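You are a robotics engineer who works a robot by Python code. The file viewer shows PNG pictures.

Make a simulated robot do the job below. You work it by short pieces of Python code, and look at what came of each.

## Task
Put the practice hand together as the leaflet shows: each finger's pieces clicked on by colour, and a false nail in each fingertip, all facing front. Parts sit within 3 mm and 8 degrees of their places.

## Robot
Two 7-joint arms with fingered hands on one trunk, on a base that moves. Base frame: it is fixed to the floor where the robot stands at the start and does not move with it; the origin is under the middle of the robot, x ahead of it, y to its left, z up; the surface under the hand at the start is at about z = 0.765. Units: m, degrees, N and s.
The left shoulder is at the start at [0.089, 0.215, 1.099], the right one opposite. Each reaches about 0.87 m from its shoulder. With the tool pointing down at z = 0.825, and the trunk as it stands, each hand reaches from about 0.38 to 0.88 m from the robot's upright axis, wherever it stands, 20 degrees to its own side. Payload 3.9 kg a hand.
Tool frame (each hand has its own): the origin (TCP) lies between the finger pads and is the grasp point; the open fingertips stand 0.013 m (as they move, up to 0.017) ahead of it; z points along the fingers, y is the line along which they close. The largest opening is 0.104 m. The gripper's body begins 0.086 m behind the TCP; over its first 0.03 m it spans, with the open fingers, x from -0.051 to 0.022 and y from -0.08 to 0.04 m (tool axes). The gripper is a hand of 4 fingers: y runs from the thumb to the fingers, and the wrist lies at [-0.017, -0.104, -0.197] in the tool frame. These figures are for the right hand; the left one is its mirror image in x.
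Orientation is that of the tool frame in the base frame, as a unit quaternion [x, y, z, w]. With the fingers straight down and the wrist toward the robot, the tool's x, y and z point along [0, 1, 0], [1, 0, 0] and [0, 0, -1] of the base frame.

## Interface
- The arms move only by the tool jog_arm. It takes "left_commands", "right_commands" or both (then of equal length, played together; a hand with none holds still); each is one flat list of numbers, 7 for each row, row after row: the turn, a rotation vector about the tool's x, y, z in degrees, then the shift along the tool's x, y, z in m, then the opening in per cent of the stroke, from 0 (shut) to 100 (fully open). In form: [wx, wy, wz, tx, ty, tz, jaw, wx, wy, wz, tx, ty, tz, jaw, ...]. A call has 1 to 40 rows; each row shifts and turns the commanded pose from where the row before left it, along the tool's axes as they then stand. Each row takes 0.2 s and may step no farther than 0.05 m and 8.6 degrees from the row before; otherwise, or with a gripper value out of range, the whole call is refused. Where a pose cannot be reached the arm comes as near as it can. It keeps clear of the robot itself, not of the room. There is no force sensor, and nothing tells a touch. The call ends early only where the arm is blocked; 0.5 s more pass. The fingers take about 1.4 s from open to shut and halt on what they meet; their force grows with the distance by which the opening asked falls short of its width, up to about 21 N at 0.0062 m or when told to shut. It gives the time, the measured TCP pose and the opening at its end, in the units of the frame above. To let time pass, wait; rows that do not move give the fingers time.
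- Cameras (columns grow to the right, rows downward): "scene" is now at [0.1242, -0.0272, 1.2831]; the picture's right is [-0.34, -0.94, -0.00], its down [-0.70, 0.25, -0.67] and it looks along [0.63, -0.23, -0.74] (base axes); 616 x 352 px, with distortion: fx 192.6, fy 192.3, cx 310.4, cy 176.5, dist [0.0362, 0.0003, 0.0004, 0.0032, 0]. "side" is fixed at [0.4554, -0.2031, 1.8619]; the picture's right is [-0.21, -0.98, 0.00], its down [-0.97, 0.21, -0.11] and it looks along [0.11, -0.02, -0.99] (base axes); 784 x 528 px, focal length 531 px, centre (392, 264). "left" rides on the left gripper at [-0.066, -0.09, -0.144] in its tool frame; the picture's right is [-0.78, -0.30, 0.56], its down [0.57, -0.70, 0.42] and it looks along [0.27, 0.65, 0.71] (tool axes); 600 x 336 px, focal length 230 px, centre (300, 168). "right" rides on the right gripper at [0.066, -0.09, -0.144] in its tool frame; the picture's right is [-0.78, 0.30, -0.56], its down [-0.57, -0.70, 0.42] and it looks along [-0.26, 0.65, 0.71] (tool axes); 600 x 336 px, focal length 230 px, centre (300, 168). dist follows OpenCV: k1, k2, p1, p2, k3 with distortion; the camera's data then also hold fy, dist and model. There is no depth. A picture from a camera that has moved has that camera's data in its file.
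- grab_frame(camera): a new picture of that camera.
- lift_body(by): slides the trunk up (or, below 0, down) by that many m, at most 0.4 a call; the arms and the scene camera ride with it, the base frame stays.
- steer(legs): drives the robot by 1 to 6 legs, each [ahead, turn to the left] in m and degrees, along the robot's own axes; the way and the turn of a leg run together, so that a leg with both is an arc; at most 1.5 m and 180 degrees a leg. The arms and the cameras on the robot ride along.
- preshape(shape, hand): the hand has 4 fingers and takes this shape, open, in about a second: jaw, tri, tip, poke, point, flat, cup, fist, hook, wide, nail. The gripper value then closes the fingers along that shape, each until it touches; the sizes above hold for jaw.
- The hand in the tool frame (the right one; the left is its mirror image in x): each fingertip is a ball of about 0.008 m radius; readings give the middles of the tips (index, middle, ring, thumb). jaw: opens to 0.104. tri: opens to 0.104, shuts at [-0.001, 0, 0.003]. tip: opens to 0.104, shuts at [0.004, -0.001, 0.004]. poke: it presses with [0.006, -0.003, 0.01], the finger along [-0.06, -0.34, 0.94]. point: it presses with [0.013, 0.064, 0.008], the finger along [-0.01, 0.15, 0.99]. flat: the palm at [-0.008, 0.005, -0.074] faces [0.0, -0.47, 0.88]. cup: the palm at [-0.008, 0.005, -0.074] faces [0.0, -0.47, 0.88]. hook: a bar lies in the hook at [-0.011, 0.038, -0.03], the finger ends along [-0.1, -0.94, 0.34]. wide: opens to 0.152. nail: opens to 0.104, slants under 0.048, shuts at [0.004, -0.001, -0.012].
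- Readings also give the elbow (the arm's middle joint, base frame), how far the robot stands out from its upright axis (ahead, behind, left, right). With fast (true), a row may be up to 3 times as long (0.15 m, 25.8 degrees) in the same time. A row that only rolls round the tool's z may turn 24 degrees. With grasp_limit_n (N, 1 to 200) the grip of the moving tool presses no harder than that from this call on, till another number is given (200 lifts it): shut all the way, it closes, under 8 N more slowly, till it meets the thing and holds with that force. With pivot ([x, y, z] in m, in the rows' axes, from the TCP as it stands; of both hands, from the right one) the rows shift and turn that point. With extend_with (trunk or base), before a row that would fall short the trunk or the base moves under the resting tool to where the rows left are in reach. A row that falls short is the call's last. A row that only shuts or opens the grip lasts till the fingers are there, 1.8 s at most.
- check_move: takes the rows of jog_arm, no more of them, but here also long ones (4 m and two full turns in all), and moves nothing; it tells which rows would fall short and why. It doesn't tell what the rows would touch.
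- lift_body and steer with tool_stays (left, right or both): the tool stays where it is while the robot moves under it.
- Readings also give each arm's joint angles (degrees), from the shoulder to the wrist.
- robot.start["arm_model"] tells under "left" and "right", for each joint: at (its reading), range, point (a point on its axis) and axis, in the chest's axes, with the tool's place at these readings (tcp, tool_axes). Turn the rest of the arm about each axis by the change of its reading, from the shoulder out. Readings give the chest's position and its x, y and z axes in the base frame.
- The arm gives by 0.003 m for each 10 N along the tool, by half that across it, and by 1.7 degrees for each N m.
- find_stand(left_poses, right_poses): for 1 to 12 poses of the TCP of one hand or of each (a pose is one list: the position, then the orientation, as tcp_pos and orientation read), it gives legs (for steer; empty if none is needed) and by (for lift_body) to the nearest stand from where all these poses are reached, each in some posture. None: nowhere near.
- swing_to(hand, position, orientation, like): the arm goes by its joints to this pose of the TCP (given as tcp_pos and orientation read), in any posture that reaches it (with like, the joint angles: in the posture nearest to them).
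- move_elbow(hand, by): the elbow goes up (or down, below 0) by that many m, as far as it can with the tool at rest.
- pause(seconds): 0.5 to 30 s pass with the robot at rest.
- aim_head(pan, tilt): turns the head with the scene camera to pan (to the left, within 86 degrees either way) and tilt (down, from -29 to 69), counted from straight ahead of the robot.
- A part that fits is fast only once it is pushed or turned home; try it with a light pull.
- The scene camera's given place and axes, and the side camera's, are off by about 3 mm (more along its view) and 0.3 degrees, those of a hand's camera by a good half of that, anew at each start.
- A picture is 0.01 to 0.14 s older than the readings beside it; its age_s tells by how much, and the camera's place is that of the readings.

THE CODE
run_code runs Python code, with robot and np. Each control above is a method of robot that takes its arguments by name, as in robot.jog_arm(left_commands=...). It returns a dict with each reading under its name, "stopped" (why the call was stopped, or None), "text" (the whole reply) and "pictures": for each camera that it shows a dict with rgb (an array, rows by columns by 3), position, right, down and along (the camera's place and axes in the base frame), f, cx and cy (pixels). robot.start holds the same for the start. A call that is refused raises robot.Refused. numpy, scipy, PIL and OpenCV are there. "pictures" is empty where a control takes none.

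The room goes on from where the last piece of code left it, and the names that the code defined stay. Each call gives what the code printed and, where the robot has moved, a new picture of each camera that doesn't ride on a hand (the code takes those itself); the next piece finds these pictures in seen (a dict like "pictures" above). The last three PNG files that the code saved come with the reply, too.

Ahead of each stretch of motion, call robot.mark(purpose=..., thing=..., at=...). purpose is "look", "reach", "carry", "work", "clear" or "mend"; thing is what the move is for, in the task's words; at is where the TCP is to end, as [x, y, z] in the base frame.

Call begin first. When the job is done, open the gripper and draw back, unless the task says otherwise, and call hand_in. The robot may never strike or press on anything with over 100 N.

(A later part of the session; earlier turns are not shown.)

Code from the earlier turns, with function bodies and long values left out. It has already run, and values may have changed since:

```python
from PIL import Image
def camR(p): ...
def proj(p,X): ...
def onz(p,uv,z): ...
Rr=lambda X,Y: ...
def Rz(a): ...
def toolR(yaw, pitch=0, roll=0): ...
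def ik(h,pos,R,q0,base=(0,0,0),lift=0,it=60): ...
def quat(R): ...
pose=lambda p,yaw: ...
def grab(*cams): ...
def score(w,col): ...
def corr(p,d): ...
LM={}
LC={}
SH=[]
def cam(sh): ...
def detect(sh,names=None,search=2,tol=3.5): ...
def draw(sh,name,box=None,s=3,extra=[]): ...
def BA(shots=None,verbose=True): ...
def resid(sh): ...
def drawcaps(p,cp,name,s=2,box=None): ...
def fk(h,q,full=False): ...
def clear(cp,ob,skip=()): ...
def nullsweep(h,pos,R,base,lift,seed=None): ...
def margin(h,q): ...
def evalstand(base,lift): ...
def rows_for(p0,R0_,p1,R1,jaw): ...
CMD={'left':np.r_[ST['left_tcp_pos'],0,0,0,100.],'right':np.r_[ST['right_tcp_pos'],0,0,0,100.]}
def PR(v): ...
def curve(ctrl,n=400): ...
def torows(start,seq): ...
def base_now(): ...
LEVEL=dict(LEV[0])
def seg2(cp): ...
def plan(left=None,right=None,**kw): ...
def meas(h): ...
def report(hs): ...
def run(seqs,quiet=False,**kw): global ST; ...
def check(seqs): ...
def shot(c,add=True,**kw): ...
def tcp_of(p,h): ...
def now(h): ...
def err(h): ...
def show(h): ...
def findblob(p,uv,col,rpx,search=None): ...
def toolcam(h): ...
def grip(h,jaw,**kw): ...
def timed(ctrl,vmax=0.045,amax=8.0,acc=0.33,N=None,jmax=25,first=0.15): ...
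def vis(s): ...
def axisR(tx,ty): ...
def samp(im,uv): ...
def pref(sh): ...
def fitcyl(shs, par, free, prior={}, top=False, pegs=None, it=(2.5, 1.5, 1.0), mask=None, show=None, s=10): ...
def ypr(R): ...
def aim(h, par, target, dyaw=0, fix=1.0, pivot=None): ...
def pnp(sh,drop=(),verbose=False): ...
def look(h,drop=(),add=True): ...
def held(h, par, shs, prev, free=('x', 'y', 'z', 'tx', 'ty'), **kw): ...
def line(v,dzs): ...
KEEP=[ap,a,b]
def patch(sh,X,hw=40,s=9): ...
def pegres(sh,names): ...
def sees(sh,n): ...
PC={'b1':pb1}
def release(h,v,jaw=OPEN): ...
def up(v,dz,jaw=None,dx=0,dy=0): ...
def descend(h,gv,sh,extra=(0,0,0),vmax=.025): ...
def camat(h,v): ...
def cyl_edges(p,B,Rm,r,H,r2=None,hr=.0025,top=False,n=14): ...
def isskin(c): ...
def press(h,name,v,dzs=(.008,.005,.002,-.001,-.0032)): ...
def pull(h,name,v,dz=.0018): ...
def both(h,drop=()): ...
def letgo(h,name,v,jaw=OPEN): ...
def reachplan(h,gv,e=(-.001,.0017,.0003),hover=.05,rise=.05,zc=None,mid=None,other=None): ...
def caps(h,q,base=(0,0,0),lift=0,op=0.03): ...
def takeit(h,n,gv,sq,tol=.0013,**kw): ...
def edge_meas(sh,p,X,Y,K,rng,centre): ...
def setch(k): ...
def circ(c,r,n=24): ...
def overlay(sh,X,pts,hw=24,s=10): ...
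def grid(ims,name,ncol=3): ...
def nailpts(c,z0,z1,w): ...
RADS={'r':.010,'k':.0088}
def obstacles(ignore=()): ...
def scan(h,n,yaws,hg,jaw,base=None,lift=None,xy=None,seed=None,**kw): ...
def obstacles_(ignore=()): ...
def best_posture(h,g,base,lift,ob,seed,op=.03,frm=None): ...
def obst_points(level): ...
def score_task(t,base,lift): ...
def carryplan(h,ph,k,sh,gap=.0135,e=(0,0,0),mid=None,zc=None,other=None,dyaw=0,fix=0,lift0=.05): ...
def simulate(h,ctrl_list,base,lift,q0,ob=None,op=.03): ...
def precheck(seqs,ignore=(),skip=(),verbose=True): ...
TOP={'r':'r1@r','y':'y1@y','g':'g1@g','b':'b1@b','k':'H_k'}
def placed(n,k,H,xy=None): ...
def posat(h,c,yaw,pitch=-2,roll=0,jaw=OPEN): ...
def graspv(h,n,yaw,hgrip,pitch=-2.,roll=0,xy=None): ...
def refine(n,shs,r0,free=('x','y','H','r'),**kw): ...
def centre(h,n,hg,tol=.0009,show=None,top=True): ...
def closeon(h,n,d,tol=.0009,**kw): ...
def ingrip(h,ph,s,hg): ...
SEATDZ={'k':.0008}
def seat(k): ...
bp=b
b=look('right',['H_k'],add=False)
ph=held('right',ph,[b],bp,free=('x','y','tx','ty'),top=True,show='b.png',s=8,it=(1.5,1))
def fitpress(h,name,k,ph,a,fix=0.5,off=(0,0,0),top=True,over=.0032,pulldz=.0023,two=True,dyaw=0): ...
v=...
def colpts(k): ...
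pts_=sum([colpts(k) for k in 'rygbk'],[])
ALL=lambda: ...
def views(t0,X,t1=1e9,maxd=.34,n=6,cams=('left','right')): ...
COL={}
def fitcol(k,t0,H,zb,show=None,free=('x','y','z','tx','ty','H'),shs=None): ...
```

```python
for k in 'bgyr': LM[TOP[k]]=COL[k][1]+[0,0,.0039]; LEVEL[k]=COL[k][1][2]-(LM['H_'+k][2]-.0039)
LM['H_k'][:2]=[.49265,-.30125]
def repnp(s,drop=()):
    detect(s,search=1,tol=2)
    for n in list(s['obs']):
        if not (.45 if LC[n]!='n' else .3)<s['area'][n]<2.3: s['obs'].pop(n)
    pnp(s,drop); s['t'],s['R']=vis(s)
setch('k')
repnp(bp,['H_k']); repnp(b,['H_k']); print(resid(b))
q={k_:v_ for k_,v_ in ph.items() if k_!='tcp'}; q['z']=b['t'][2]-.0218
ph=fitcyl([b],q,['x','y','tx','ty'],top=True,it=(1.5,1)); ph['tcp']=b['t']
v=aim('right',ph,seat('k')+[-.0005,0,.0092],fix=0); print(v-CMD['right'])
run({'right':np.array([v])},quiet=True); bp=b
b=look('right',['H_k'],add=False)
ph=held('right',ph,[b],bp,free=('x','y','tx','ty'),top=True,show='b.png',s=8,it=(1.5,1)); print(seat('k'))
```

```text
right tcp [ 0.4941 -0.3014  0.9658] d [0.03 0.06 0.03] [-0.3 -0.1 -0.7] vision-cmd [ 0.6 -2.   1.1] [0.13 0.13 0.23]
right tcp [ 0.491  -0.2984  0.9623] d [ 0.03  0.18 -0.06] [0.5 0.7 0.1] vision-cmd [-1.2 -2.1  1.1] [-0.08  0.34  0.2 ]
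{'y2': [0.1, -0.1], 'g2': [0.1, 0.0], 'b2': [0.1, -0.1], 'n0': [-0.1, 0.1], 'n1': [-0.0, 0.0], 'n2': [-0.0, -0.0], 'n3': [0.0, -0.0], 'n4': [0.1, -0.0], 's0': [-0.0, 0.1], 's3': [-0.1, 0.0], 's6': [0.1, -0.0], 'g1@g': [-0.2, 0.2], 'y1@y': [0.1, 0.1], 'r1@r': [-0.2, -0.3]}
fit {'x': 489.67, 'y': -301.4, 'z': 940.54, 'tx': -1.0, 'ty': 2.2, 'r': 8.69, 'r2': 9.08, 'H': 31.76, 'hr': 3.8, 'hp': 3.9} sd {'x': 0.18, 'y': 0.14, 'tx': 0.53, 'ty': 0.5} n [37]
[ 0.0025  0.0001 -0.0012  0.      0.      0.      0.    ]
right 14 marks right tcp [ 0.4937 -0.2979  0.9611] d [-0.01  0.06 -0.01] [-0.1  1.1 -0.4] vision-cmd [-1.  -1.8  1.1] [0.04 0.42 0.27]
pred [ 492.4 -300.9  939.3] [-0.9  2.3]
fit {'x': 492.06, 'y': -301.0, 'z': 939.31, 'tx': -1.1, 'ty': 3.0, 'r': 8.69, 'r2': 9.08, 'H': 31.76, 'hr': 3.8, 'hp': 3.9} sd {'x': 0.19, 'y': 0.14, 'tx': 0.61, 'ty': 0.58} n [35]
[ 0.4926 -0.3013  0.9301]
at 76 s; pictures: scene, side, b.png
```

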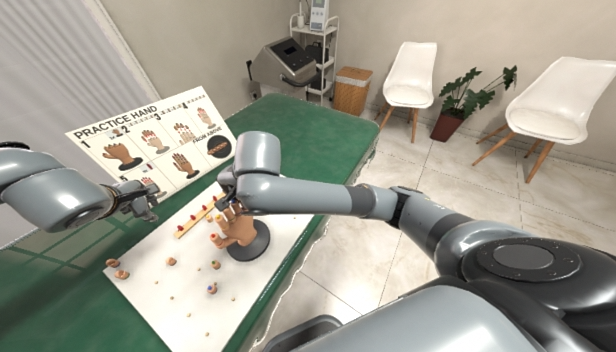

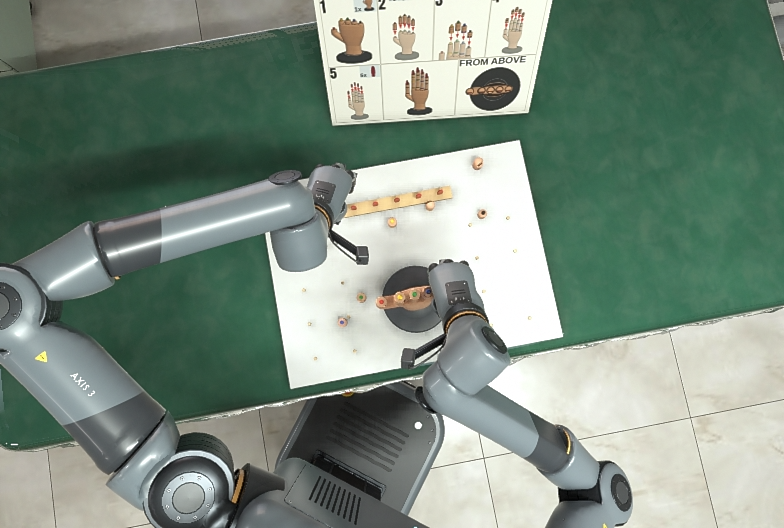

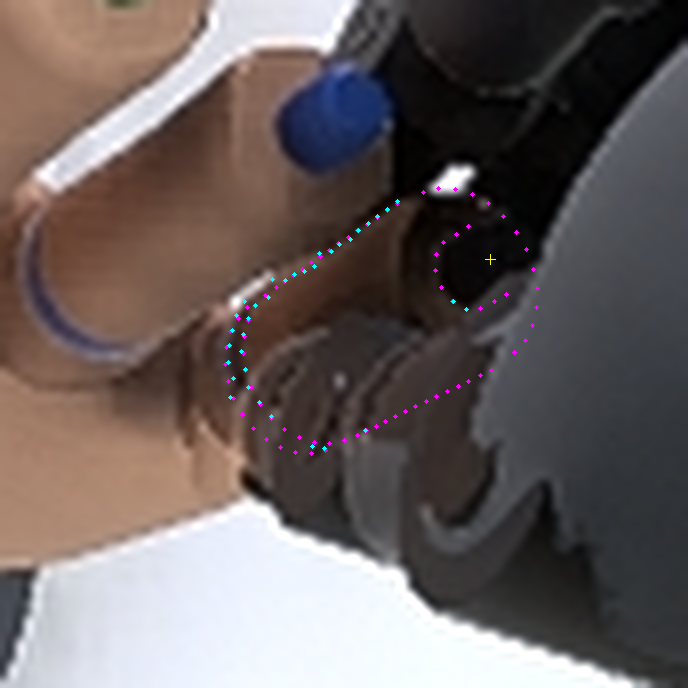

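```python
ph['x']=.49245; ph['tx']=np.radians(-.8); ph['ty']=np.radians(.5)
def fitpress(h,name,k,ph,a,fix=0.5,off=(0,0,0),top=True,over=.0032,pulldz=.0023,two=True,dyaw=0):
    s=seat(k)+np.array(off); v=aim(h,ph,s,fix=fix,dyaw=dyaw); g0=ph['z']-s[2]
    dz=([g0-.0015] if g0>.012 else [])+([.0095] if g0>.0105 else [])+[.007,.004,.001,-.0015,-over]
    e0=a['t'][2]-CMD[h][2]
    press(h,name,v,dz); drop=[TOP[k]]
    def see(p0,prev):
        if two: x,y=both(h,drop); return x,y,held(h,p0,[x,y],prev,top=top,it=(1.5,1))
        x=look(h,drop,add=False); KEEP.append(x); q=dict(p0); 
        D=x['R']@prev['R'].T; B=x['t']+D@(np.array([q['x'],q['y'],q['z']])-prev['t']); print('foot by the hand',(B*1e3).round(1))
        q.pop('tcp',None); q.update(x=s[0],y=s[1],z=B[2],tx=0,ty=0); q=fitcyl([x],q,['z'],top=top,it=(1.5,1)); q['tcp']=x['t']; return x,x,q
    a2,b2,p2=see(ph,a); ims=[b2]
    give=a2['t'][2]-CMD[h][2]-e0; print('arm gave mm',round(give*1e3,1))
    ok=False; a3=a2
    if abs(p2['z']-s[2])<.0015 and give>.0015:
        v=up(v,give-over+.0003)
        pull(h,name,v,pulldz); a3,b3,p3=see(p2,a2); ims.append(b3)
        lag=a3['t'][2]-a2['t'][2]; back=e0-(a3['t'][2]-CMD[h][2]); ok=abs(p3['z']-p2['z'])<.0007 and lag<.0014 and back>.0012
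        print('under the pull mm: piece rose',round((p3['z']-p2['z'])*1e3,2),'hand rose',round(lag*1e3,2),'arm held back',round(back*1e3,2))
    Image.fromarray(np.hstack([patch(x,seat(k)+[0,0,.012],32,7) for x in ims+[a3]])).save('a.png'); print('seat',seat(k),'OK' if ok else 'NOT OK')
    return v,ok
v,ok=fitpress('right','long black finger piece','k',ph,b,fix=0,two=False)
```

```text
right 14 marks right tcp [ 0.4937 -0.2988  0.9521] d [-0.09 -0.03 -0.06] [ 0.2  1.2 -0.9] vision-cmd [-1.3 -2.4  4.5] [-0.14 -0.15  0.07]
foot by the hand [ 492.6 -301.9  930.3]
fit {'x': 492.65, 'y': -301.25, 'z': 932.1, 'tx': 0.0, 'ty': 0.0, 'r': 8.69, 'r2': 9.08, 'H': 31.76, 'hr': 3.8, 'hp': 3.9} sd {'z': 0.21} n [30]
arm gave mm 3.4
seat [ 0.4926 -0.3013  0.9301] NOT OK
at 77 s; pictures: scene, side, a.png
```

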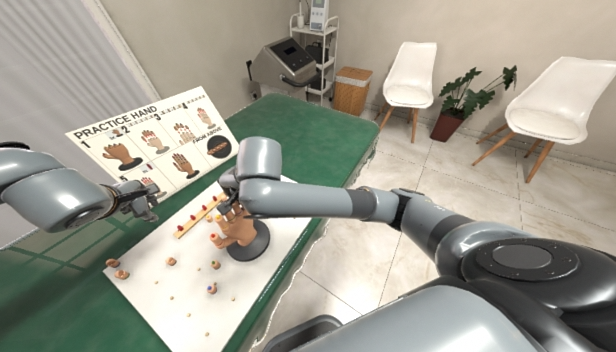

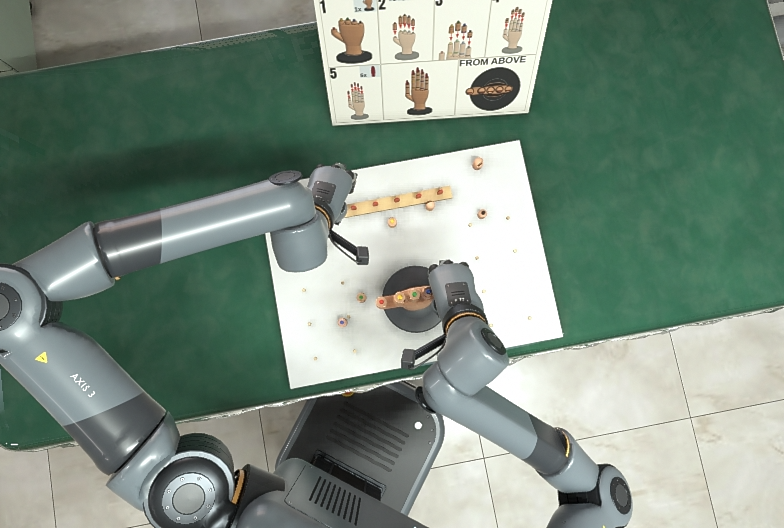

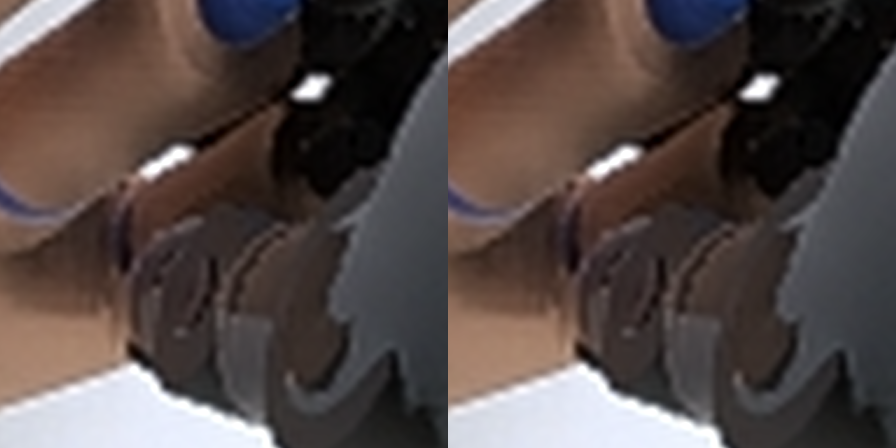

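```python
a2=KEEP[-1]; v=up(v,.0005)
pull('right','long black finger piece',v,.0023); a3=look('right',['H_k'],add=False); KEEP.append(a3)
print('hand rose',(a3['t'][2]-a2['t'][2])*1e3,'held back',(.0011-(a3['t'][2]-CMD['right'][2]))*1e3)
def bright(im,g=.55): return (255*(im/255.)**g).astype(np.uint8)
Image.fromarray(bright(np.hstack([patch(x,seat('k')+[0,0,.012],32,10) for x in (a2,a3)]))).save('a.png')
```

```text
right 12 marks right tcp [ 0.4934 -0.2989  0.9527] d [-0.02 -0.05  0.05] [-0.3  0.9 -0.3] vision-cmd [-1.5 -2.5 -0.9] [-0.06  0.24  0.11]
hand rose 0.5610925024442937 held back 2.0283511650594046
at 78 s; pictures: scene, side, a.png
```

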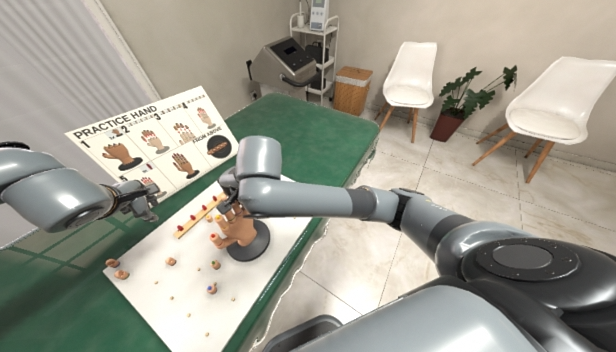

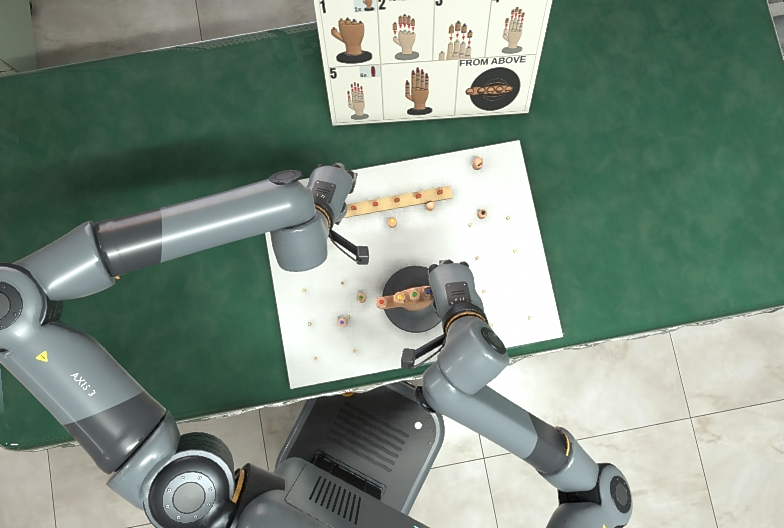

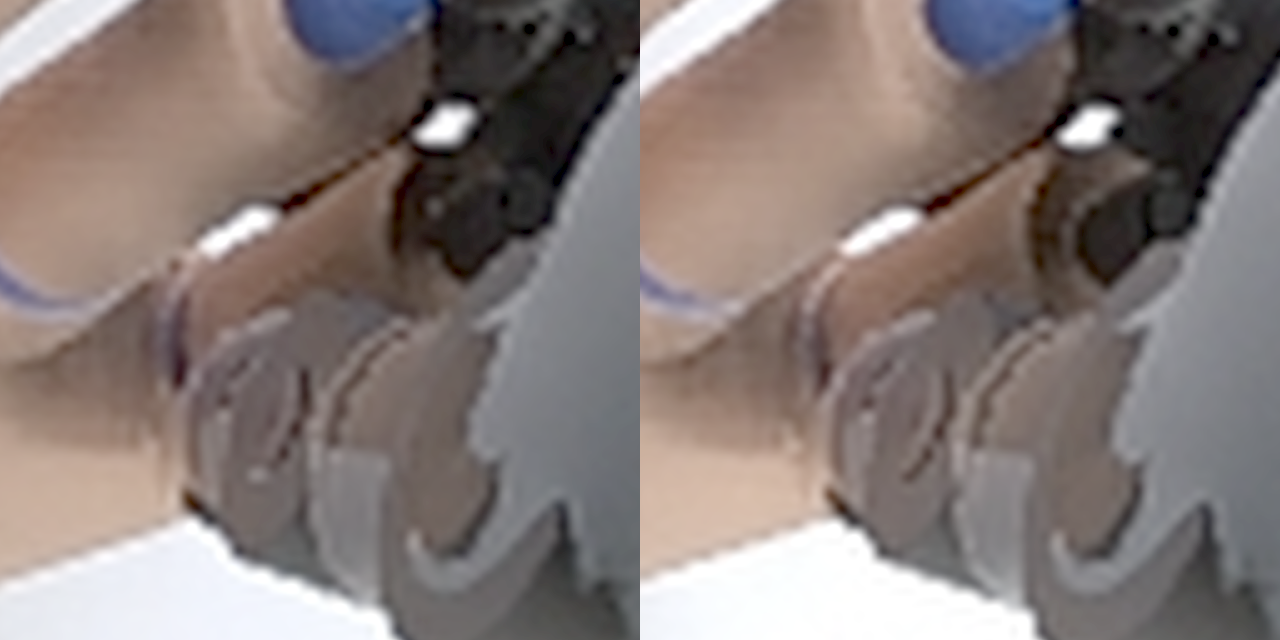

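```python
letgo('right','long black finger piece',v,31); SEATDZ['k']=0; LM['H_k'][2]+=.0008; placed('k1','k',.0318)
bo=look('right',add=False); KEEP.append(bo)
q=fitcyl([bo],dict(x=seat('k')[0],y=seat('k')[1],z=seat('k')[2]-.0318,tx=0,ty=0,r=.0088,r2=.009,H=.0318,hr=.0038,hp=.0039),['x','y','tx','ty'],top=True,it=(2,1.5,1),show='b.png',s=8)
scan('right','k2',[-10,10,25,40],.013,30)
gk=graspv('right','k2',15,.0128); gk[6]=31
sq=reachplan('right',gk,e=(0,-.0005,.0007),hover=.035,rise=.045,zc=1.015,mid=[.56,-.40])
w=precheck(sq); check(sq); print(sq['right'][:,:4])
```

```text
right 14 marks right tcp [ 0.4934 -0.2978  0.9526] d [ 0.01 -0.04 -0.01] [0.6 1.  0.3] vision-cmd [-1.6 -1.4  1.3] [-0.06  0.19  0.18]
fit {'x': 493.38, 'y': -302.27, 'z': 930.12, 'tx': -0.1, 'ty': 0.2, 'r': 8.8, 'r2': 9.0, 'H': 31.8, 'hr': 3.8, 'hp': 3.9} sd {'x': 0.13, 'y': 0.13, 'tx': 0.52, 'ty': 0.46} n [57]
-10 ik 0.0 margin 44 [ 45.  21. -54.  79.  29. -55.  31.] arm 22.0 wrist hand 41.7 cam
10 ik 0.0001 margin 46 [ 48.  23. -53.  76.  50. -51.   2.] arm 61.0 wrist hand 39.1 m1
25 ik 0.0 margin 46 [ 52.  23. -51.  70.  68. -53. -22.] arm 95.6 wrist hand 42.5 i1
40 ik 0.0 margin 42 [ 57.  19. -50.  59.  82. -59. -46.] arm 130.3 fore hand 40.1 m1
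rows 36 clear {'right': (np.float64(0.0056), 'th2', 0)} arms (np.float64(0.083), 'cam', 8) ikerr {'right': np.float64(0.0002)} {'right': [47.0, 21.0, -44.0, 78.0, 52.0, -58.0, -7.0]}
['every row is in reach']
[[ 0.4949 -0.2964  0.9577 -5.9831]
 [ 0.4949 -0.2964  0.978  -5.9831]
 [ 0.4974 -0.3004  1.0101 -5.5854]
 [ 0.5198 -0.3359  1.0149 -1.9798]
 [ 0.5433 -0.371   1.0123  1.7774]
 [ 0.5702 -0.3995  0.9966  5.8545]
 [ 0.5969 -0.4167  0.9688  9.7159]
 [ 0.6176 -0.4261  0.9331 12.6388]
 [ 0.6292 -0.4314  0.8927 14.2783]
 [ 0.6334 -0.4333  0.8586 14.8751]
 [ 0.6342 -0.4337  0.8383 14.9932]
 [ 0.6343 -0.4337  0.8319 15.    ]]
at 80 s; pictures: scene, side, b.png
```

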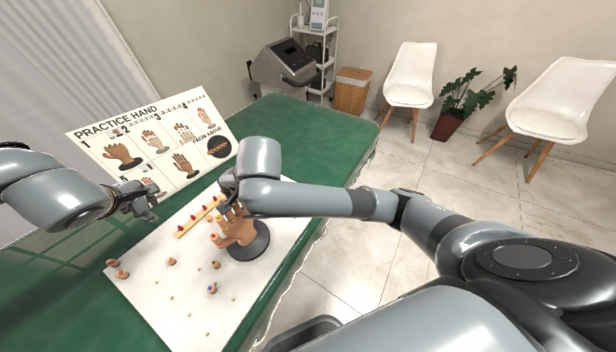

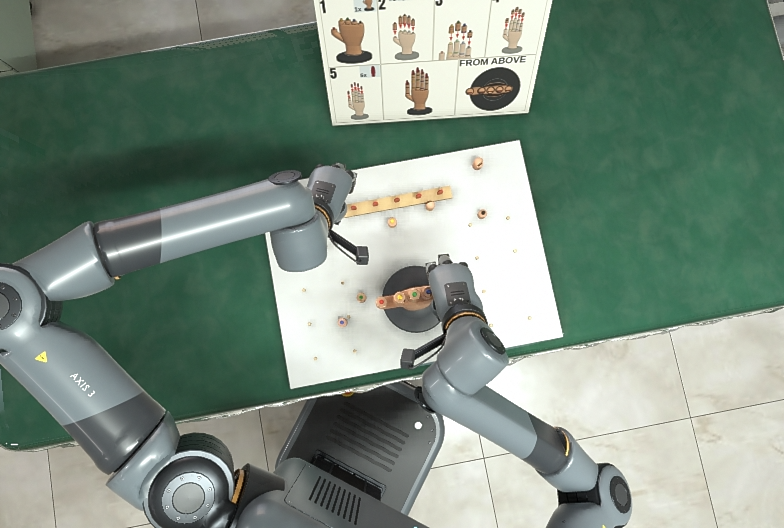

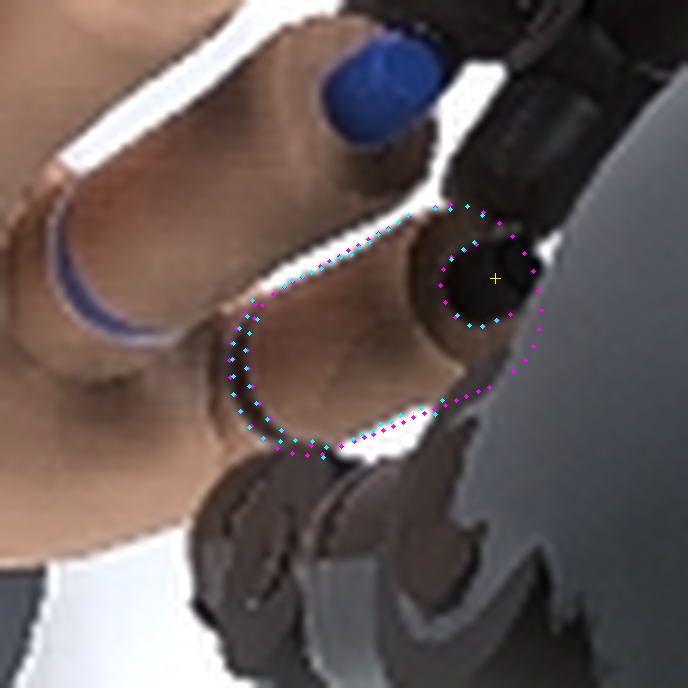

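```python
robot.mark(purpose='reach',thing='short black finger piece',at=[float(x) for x in gk[:3]])
run(sq,quiet=True); b=look('right'); print(pegres(b,['k2']),resid(b))
setch('k'); shs=[s for s in SH if sees(s,'k2')][-4:]
PC['k2']=refine('k2',shs,.0089,('x','y','H'),show='a.png',s=8); draw(b,'b.png',None,2);
```

```text
right 8 marks right tcp [ 0.6323 -0.4344  0.8323] d [-0.08 -0.07 -0.13] [-0.9  1.  -1. ] vision-cmd [-1.9 -0.6  0.4] [0.   0.02 0.17]
{'k2': [-0.86, 1.79]} {'y2': [-0.1, -0.1], 'n1': [-0.1, 0.5], 'n2': [-0.0, 0.4], 'n3': [-0.1, 0.3], 'n4': [-0.1, 0.2], 's4': [0.0, -0.1], 's5': [-0.1, -0.0], 's7': [0.2, 0.0]}
fit {'x': 635.66, 'y': -436.79, 'z': 781.33, 'tx': 0.0, 'ty': 0.0, 'r': 8.9, 'r2': 8.9, 'H': 17.91, 'hr': 3.8, 'hp': 3.9} sd {'x': 0.04, 'y': 0.06, 'H': 0.11} n [64, 62, 62, 63]
at 82 s; pictures: scene, side, a.png, b.png
```

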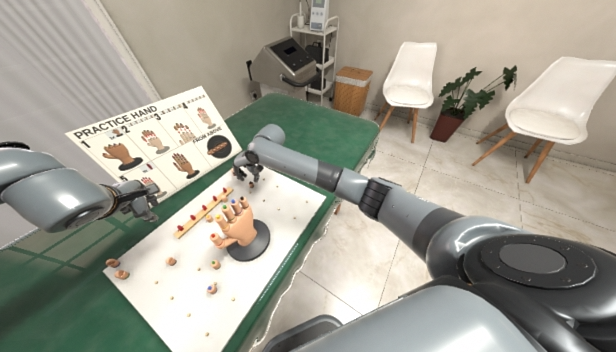

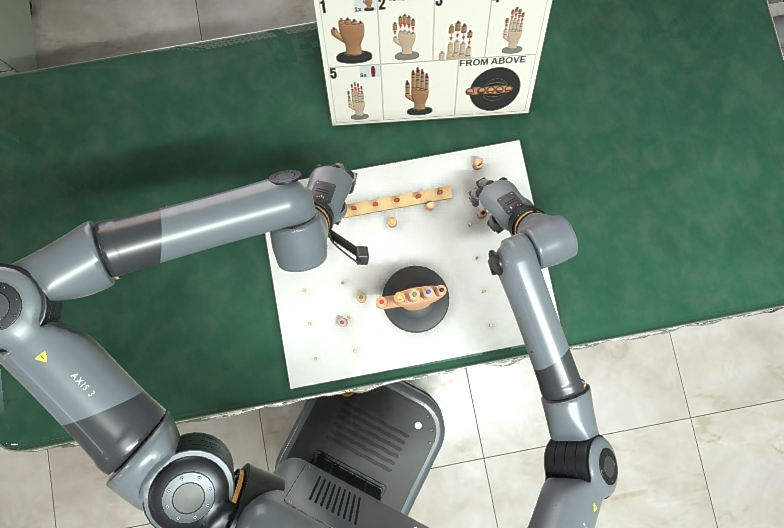

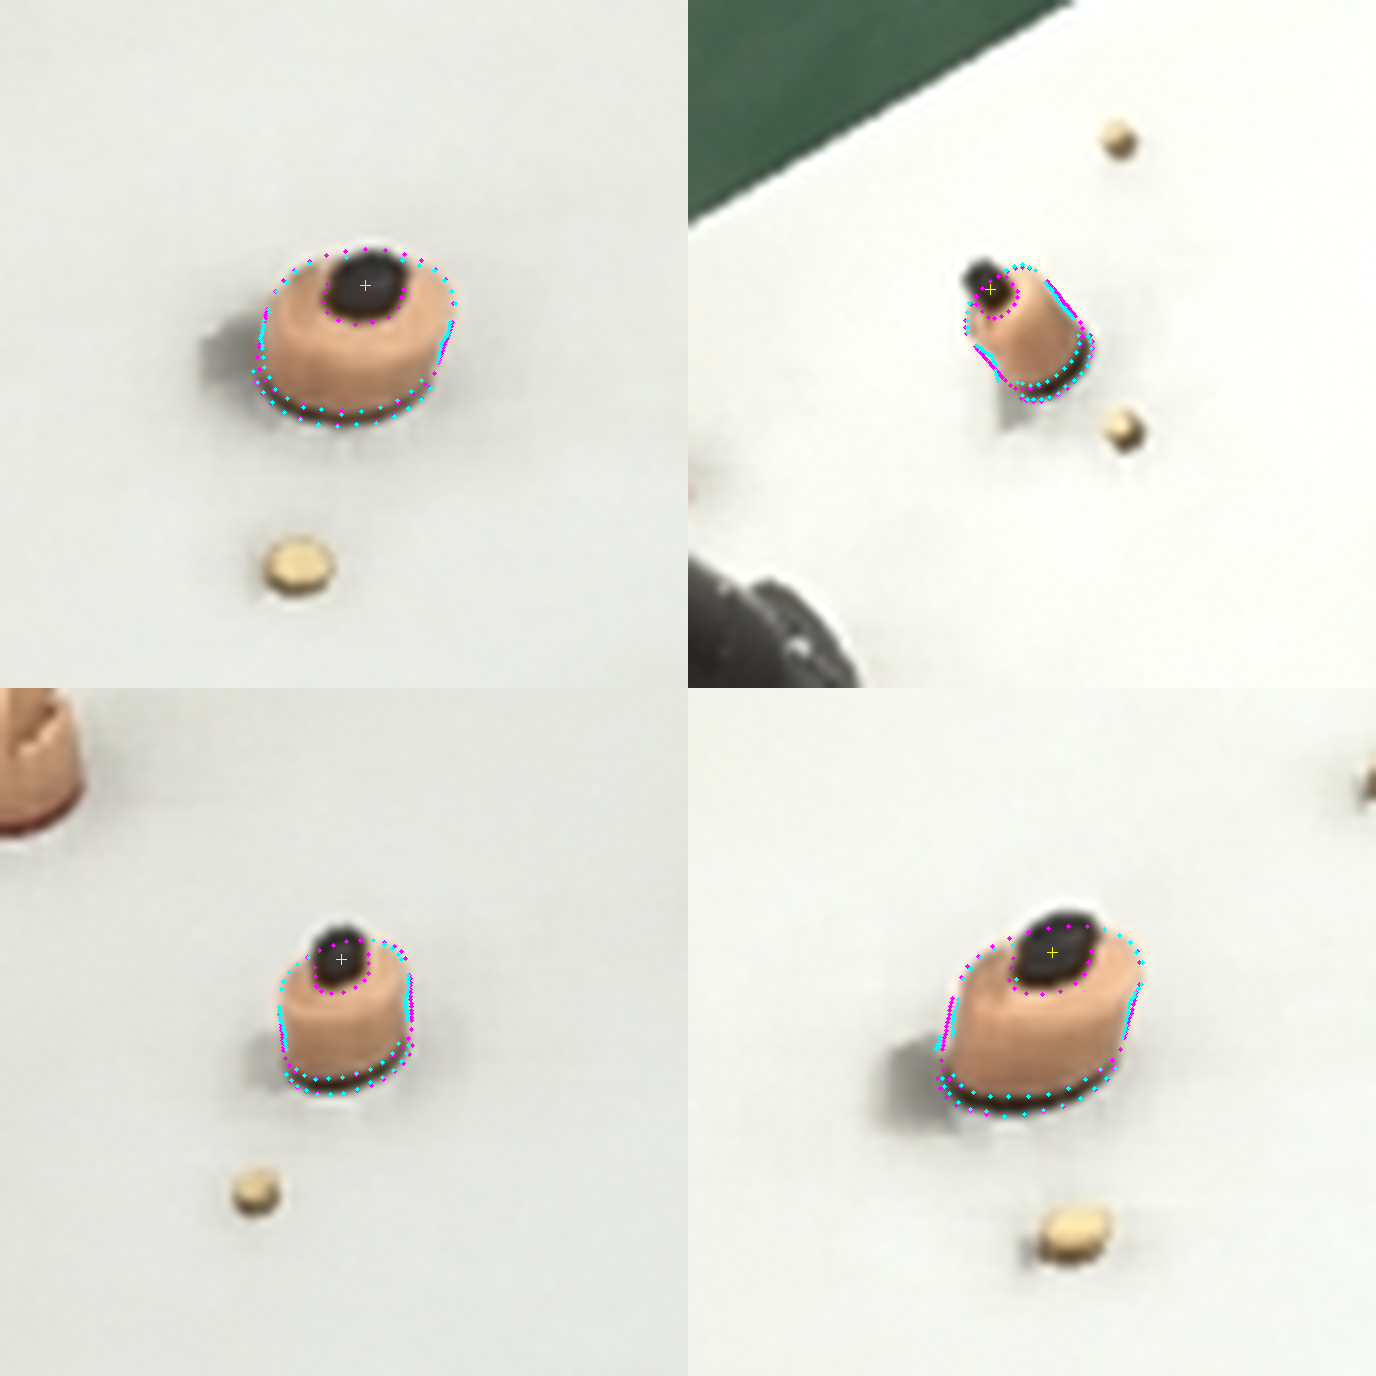

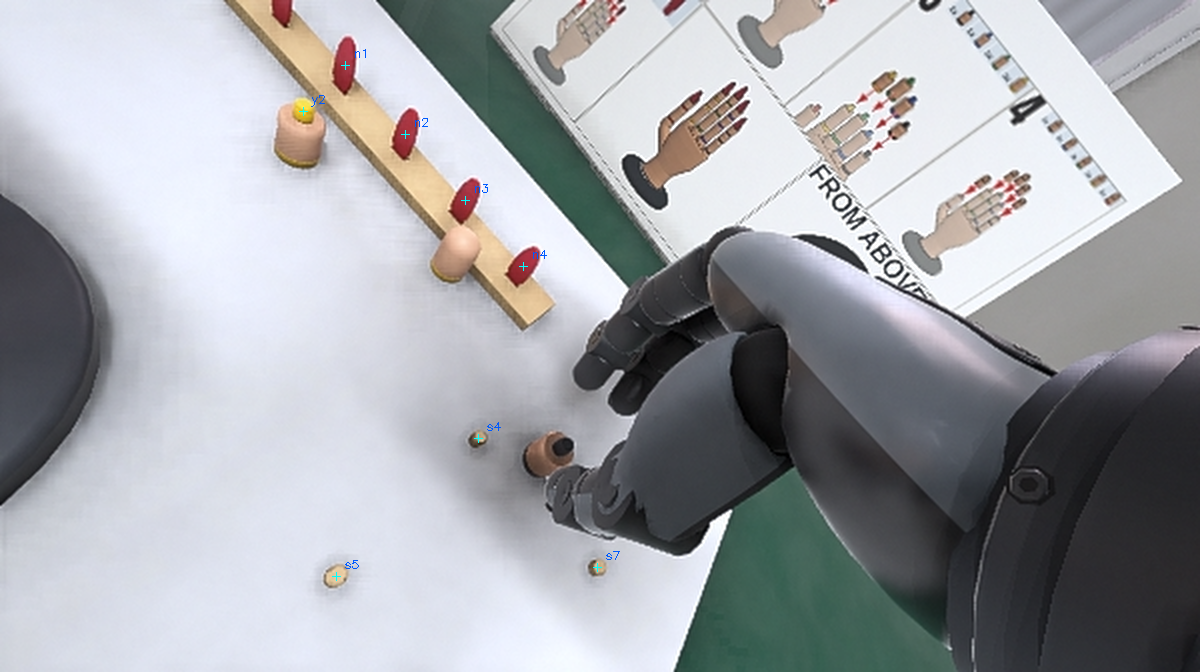

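```python
PC['k2']['H']=.0182
q=fitcyl([b],PC['k2'],['x','y'],top=True,it=(2,1.5,1))
gk=graspv('right','k2',15,.0128,xy=((q['x']+PC['k2']['x'])/2,(q['y']+PC['k2']['y'])/2)); gk[6]=31
sq=descend('right',gk,b); precheck(sq,ignore=['k2']); run(sq,quiet=True)
s,q,d=centre('right','k2',.0128,show='a.png')
assert np.linalg.norm(d[:2])<.003 and abs(d[2])<.002
b=closeon('right','k2',d)
ph=fitcyl([b],q,['x','y','tx','ty'],top=True,it=(2,1.5,1),show='b.png',s=8); ph['tcp']=b['t']; ingrip('right',ph,b,.0128)
```

```text
fit {'x': 635.87, 'y': -436.16, 'z': 781.33, 'tx': 0.0, 'ty': 0.0, 'r': 8.9, 'r2': 8.9, 'H': 18.2, 'hr': 3.8, 'hp': 3.9} sd {'x': 0.09, 'y': 0.06} n [69]
rows 15 clear {'right': (np.float64(0.0375), 'm1', 14)} arms (np.float64(0.179), 'cam', 0) ikerr {'right': np.float64(0.0)} {'right': [46.0, 19.0, -45.0, 73.0, 52.0, -55.0, -10.0]}
right 7 marks right tcp [ 0.6348 -0.4334  0.7978] d [-0.07  0.01 -0.15] [-0.8  0.5 -0.5] vision-cmd [-2.   0.6  0.6] [-0.08  0.14  0.24]
fit {'x': 635.93, 'y': -436.22, 'z': 781.33, 'tx': 0.0, 'ty': 0.0, 'r': 8.9, 'r2': 8.9, 'H': 18.2, 'hr': 3.8, 'hp': 3.9} sd {'x': 0.09, 'y': 0.06} n [65]
piece - grip centre mm [ 0.2 -1.  -0.2]
t 85.4 chest [0.1125, -0.0399, 1.174]
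right cmd [0.637, -0.435, 0.7972, 15.0, -2.0, 0.0, 0.0] meas-cmd mm [-0.7 -0.3  1.6] deg [-0.01 -0.04 -0.05] w 0.007 q [46.1, 18.9, -45.2, 72.8, 51.8, -54.8, -10.2]
   tips [[0.0079, 0.0085, 0.0045], [-0.0111, 0.0107, 0.0036], [-0.0301, -0.0071, -0.0566], [0.0, -0.0148, 0.0035]]
right 6 marks right tcp [ 0.6352 -0.4356  0.7978] d [ 0.02 -0.04 -0.13] [-0.5 -0.8  0.5] vision-cmd [-1.8 -0.6  0.6] [-0.02  0.16  0.06]
fit {'x': 634.65, 'y': -438.01, 'z': 781.33, 'tx': 0.2, 'ty': -0.5, 'r': 8.9, 'r2': 8.9, 'H': 18.2, 'hr': 3.8, 'hp': 3.9} sd {'x': 0.27, 'y': 0.12, 'tx': 0.65, 'ty': 1.25} n [37]
in tool [-2.2 -1.3  3.6]
at 85 s; pictures: scene, side, a.png, b.png
```

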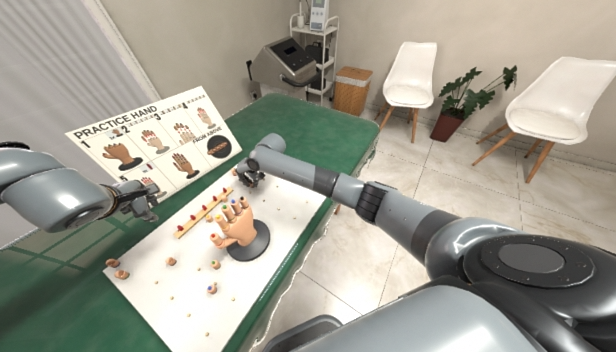

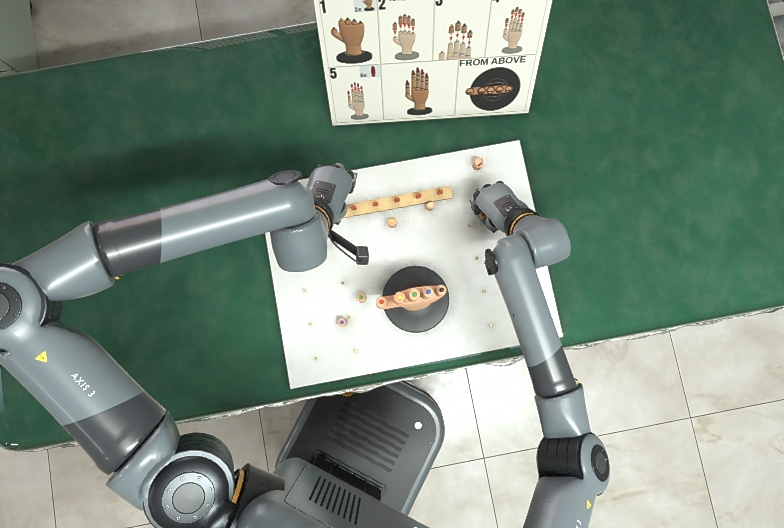

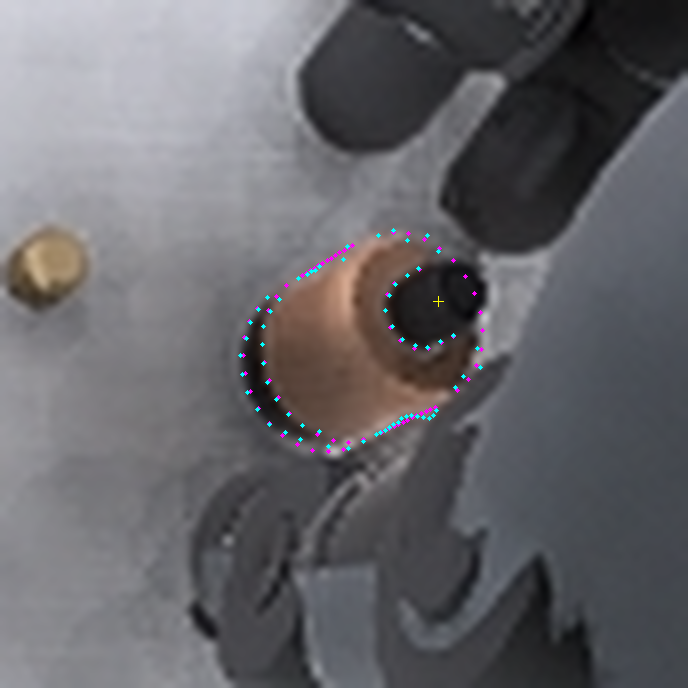

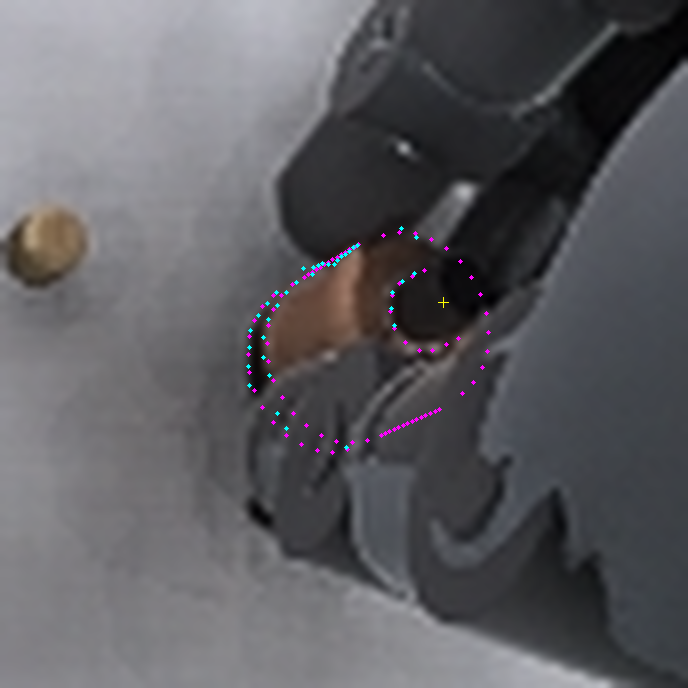

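```python
sd=shot('side',add=False,search=1,tol=2); print(resid(sd)); uvk=findblob(sd['p'],proj(cam(sd),LM[TOP['k']])[0],'k',2,1); print(uvk,onz(cam(sd),uvk[0],LM[TOP['k']][2]) if uvk else None,LM[TOP['k']])
ph['tx']=0; ph['ty']=0
sq,v=carryplan('right',ph,'k',b,gap=.016,e=(-.0005,-.0012,.001),dyaw=-20,mid=[.55,-.375],zc=1.035,fix=0)
w=precheck(sq); check(sq); print(sq['right'][-4:,:6])
assert w[0]['right'][0]>.002
robot.mark(purpose='carry',thing='short black finger piece',at=[float(v[0]),float(v[1]),float(v[2]-.016)])
run(sq,quiet=True); bp=b
b=look('right',[TOP['k']])
def carried(par,s,prev):
    D=s['R']@prev['R'].T; B=s['t']+D@(np.array([par['x'],par['y'],par['z']])-prev['t']); A=D@axisR(par['tx'],par['ty'])@[0,0,1.]
    q=dict(par); q.update(x=B[0],y=B[1],z=B[2],tx=-np.arcsin(A[1]),ty=np.arcsin(A[0]),tcp=s['t']); return q
phc=carried(ph,b,bp)
ph2=held('right',ph,[b],bp,free=('x','y'),top=True,show='a.png',s=8,it=(1.5,1)); print(seat('k'))
c=seat('k'); pts_=[(circ(c,.0035,16),(255,0,255)),(circ(c+[0,0,.008],.0022,12),(0,0,255)),(circ(c,.0083),(0,255,255)),(circ(c-[0,0,.0318],.0088),(0,255,0))]
Image.fromarray(bright(overlay(b,c-[0,0,.005],pts_,36,14),.7)).save('b.png')
```

```text
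{'y2': [0.0, 0.1], 'g2': [0.1, -0.0], 'b2': [-0.0, -0.1], 'n0': [-0.1, 0.1], 'n1': [-0.0, 0.1], 'n2': [0.2, 0.0], 'n3': [-0.0, 0.2], 'n4': [0.0, 0.2], 's0': [-0.0, -0.1], 's1': [-0.0, 0.0], 's2': [-0.0, -0.1], 's3': [-0.0, -0.1], 's4': [-0.2, -0.1], 's5': [-0.0, -0.1], 's6': [0.0, -0.1], 'b1@b': [-0.1, 0.0], 'g1@g': [-0.1, 0.2], 'y1@y': [0.2, 0.2], 'r1@r': [-0.2, -0.0], 'k1@k': [0.0, -0.0]}
(array([441.5953, 289.9177]), np.float64(14.380336271796015)) [ 0.4926 -0.3012  0.9658] [ 0.4926 -0.3013  0.9658]
rows 39 clear {'right': (np.float64(0.0082), 'i3', 38)} arms (np.float64(0.084), 'cam', 35) ikerr {'right': np.float64(0.0002)} {'right': [42.0, 29.0, -47.0, 132.0, 31.0, -94.0, 44.0]}
['every row is in reach']
[[ 0.517  -0.3293  1.0299 -0.9315 -2.      0.    ]
 [ 0.4996 -0.3051  1.0168 -4.0722 -2.      0.    ]
 [ 0.4947 -0.2983  0.9995 -4.9549 -2.      0.    ]
 [ 0.4944 -0.298   0.9934 -5.     -2.      0.    ]]
right 17 marks right tcp [ 0.4933 -0.3006  0.9939] d [-0.04  0.03 -0.04] [-0.6  0.  -1.3] vision-cmd [-1.2 -2.6  0.6] [0.14 0.19 0.13]
pred [ 492.  -302.6  977.5] [0.1 0. ]
fit {'x': 491.82, 'y': -302.73, 'z': 977.5, 'tx': 0.1, 'ty': 0.0, 'r': 8.9, 'r2': 8.9, 'H': 18.2, 'hr': 3.8, 'hp': 3.9} sd {'x': 0.15, 'y': 0.1} n [31]
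[ 0.4926 -0.3013  0.9619]
at 88 s; pictures: scene, side, a.png, b.png
```

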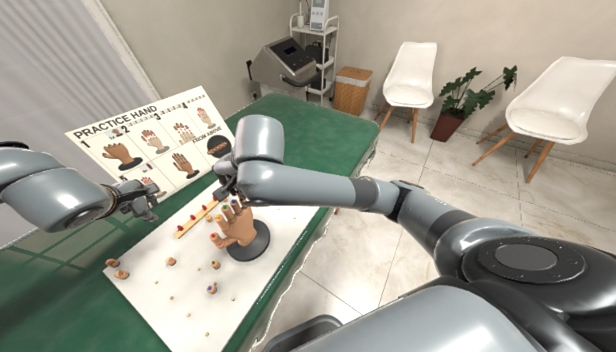

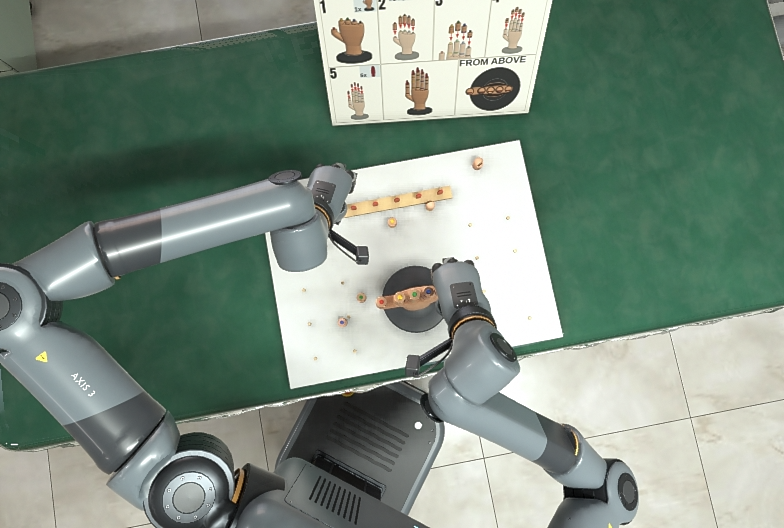

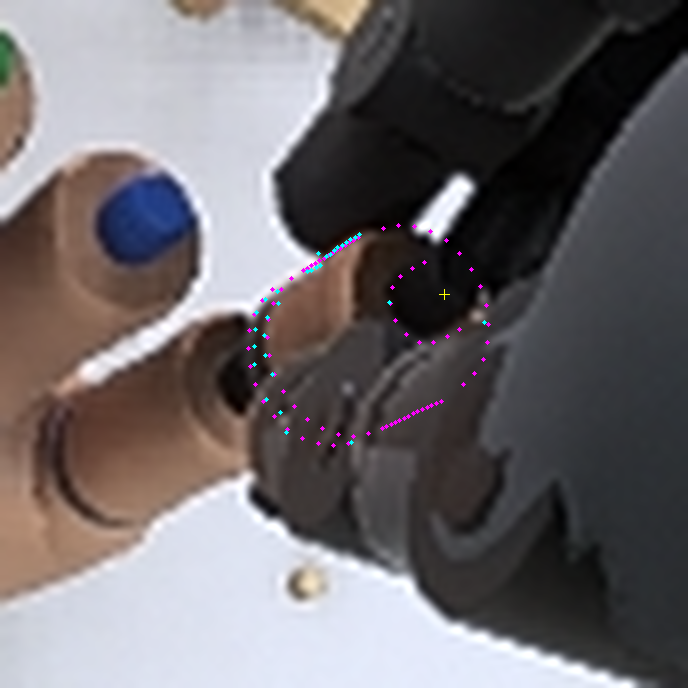

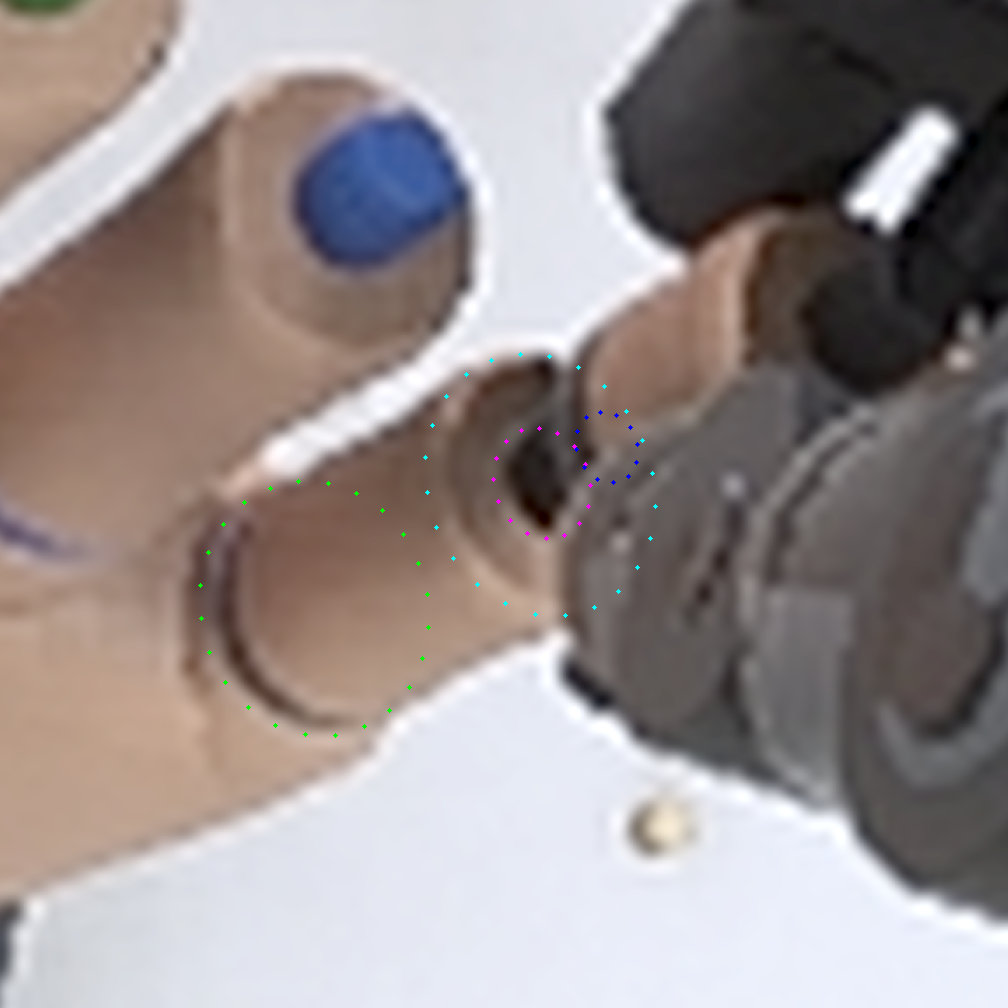

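```python
LM[TOP['k']][2]+=.001; LEVEL['k']+=.001
ph=dict(phc); ph['x']=(phc['x']+ph2['x'])/2; ph['y']=(phc['y']+ph2['y'])/2
v=aim('right',ph,seat('k')+[0,0,.0100],fix=0)
run(plan(right=[up(v,.002),v],vmax=.012),quiet=True); bp=b
b=look('right',[TOP['k']],add=False); ph=carried(ph,b,bp); print('foot',ph['x'],ph['y'],ph['z'],seat('k'))
def presspull(h,name,k,ph,a,over=.0035,pulldz=.0023,fix=0,dyaw=0,two=False,top=True):
    s=seat(k); v=aim(h,ph,s,fix=fix,dyaw=dyaw); g0=ph['z']-s[2]
    dz=([g0-.0015] if g0>.012 else [])+([.0095] if g0>.0105 else [])+[.007,.004,.001,-.0015,-over]
    e0=a['t'][2]-CMD[h][2]; press(h,name,v,dz)
    a2=look(h,[TOP[k]],add=False); KEEP.append(a2); p2=carried(ph,a2,a); give=a2['t'][2]-CMD[h][2]-e0
    print('foot by the hand',np.round([p2['x']*1e3,p2['y']*1e3,p2['z']*1e3],1),'seat',(s*1e3).round(1),'arm gave',round(give*1e3,1))
    ok=False; a3=a2; ims=[a2]
    if two: o='right' if h=='left' else 'left'; b2=look(o,[TOP[k]],add=False); KEEP.append(b2); ims=[b2]
    if abs(p2['z']-s[2])<.0016 and give>.0018:
        v=up(v,give-over+.0003); pull(h,name,v,pulldz); a3=look(h,[TOP[k]],add=False); KEEP.append(a3)
        lag=a3['t'][2]-a2['t'][2]; back=e0-(a3['t'][2]-CMD[h][2]); ok=lag<.0014 and back>.0012
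        print('under the pull mm: hand rose',round(lag*1e3,2),'arm held back',round(back*1e3,2))
        if two: b3=look(o,[TOP[k]],add=False); KEEP.append(b3); ims.append(b3)
    Image.fromarray(bright(np.hstack([patch(x,s+[0,0,.008],26,9) for x in ims+[a3]]),.75)).save('a.png'); print('OK' if ok else 'NOT OK')
    return v,ok
if np.hypot(ph['x']-seat('k')[0],ph['y']-seat('k')[1])<.0018:
    v,ok=presspull('right','short black finger piece','k',ph,b,over=.004)
```

```text
right 17 marks right tcp [ 0.4935 -0.2978  0.9893] d [ 0.03  0.06 -0.1 ] [0.6 1.1 0. ] vision-cmd [-1.7 -1.2  0.5] [0.1  0.25 0.27]
foot 0.4921473875839161 -0.2998771175029469 0.9728746517590534 [ 0.4926 -0.3013  0.9629]
right 17 marks right tcp [ 0.4943 -0.2996  0.9802] d [-0.01  0.06  0.03] [ 0.8 -0.1 -0.8] vision-cmd [-1.4 -1.6  5.4] [ 0.14 -0.04  0.16]
foot by the hand [ 493.  -301.6  963.8] seat [ 492.6 -301.2  962.9] arm gave 4.9
right 17 marks right tcp [ 0.4942 -0.2996  0.9813] d [ 0.03  0.13 -0.11] [0.6 0.  0.2] vision-cmd [-1.5 -1.7 -1. ] [0.25 0.32 0.19]
under the pull mm: hand rose 1.08 arm held back 1.52
OK
at 92 s; pictures: scene, side, a.png
```

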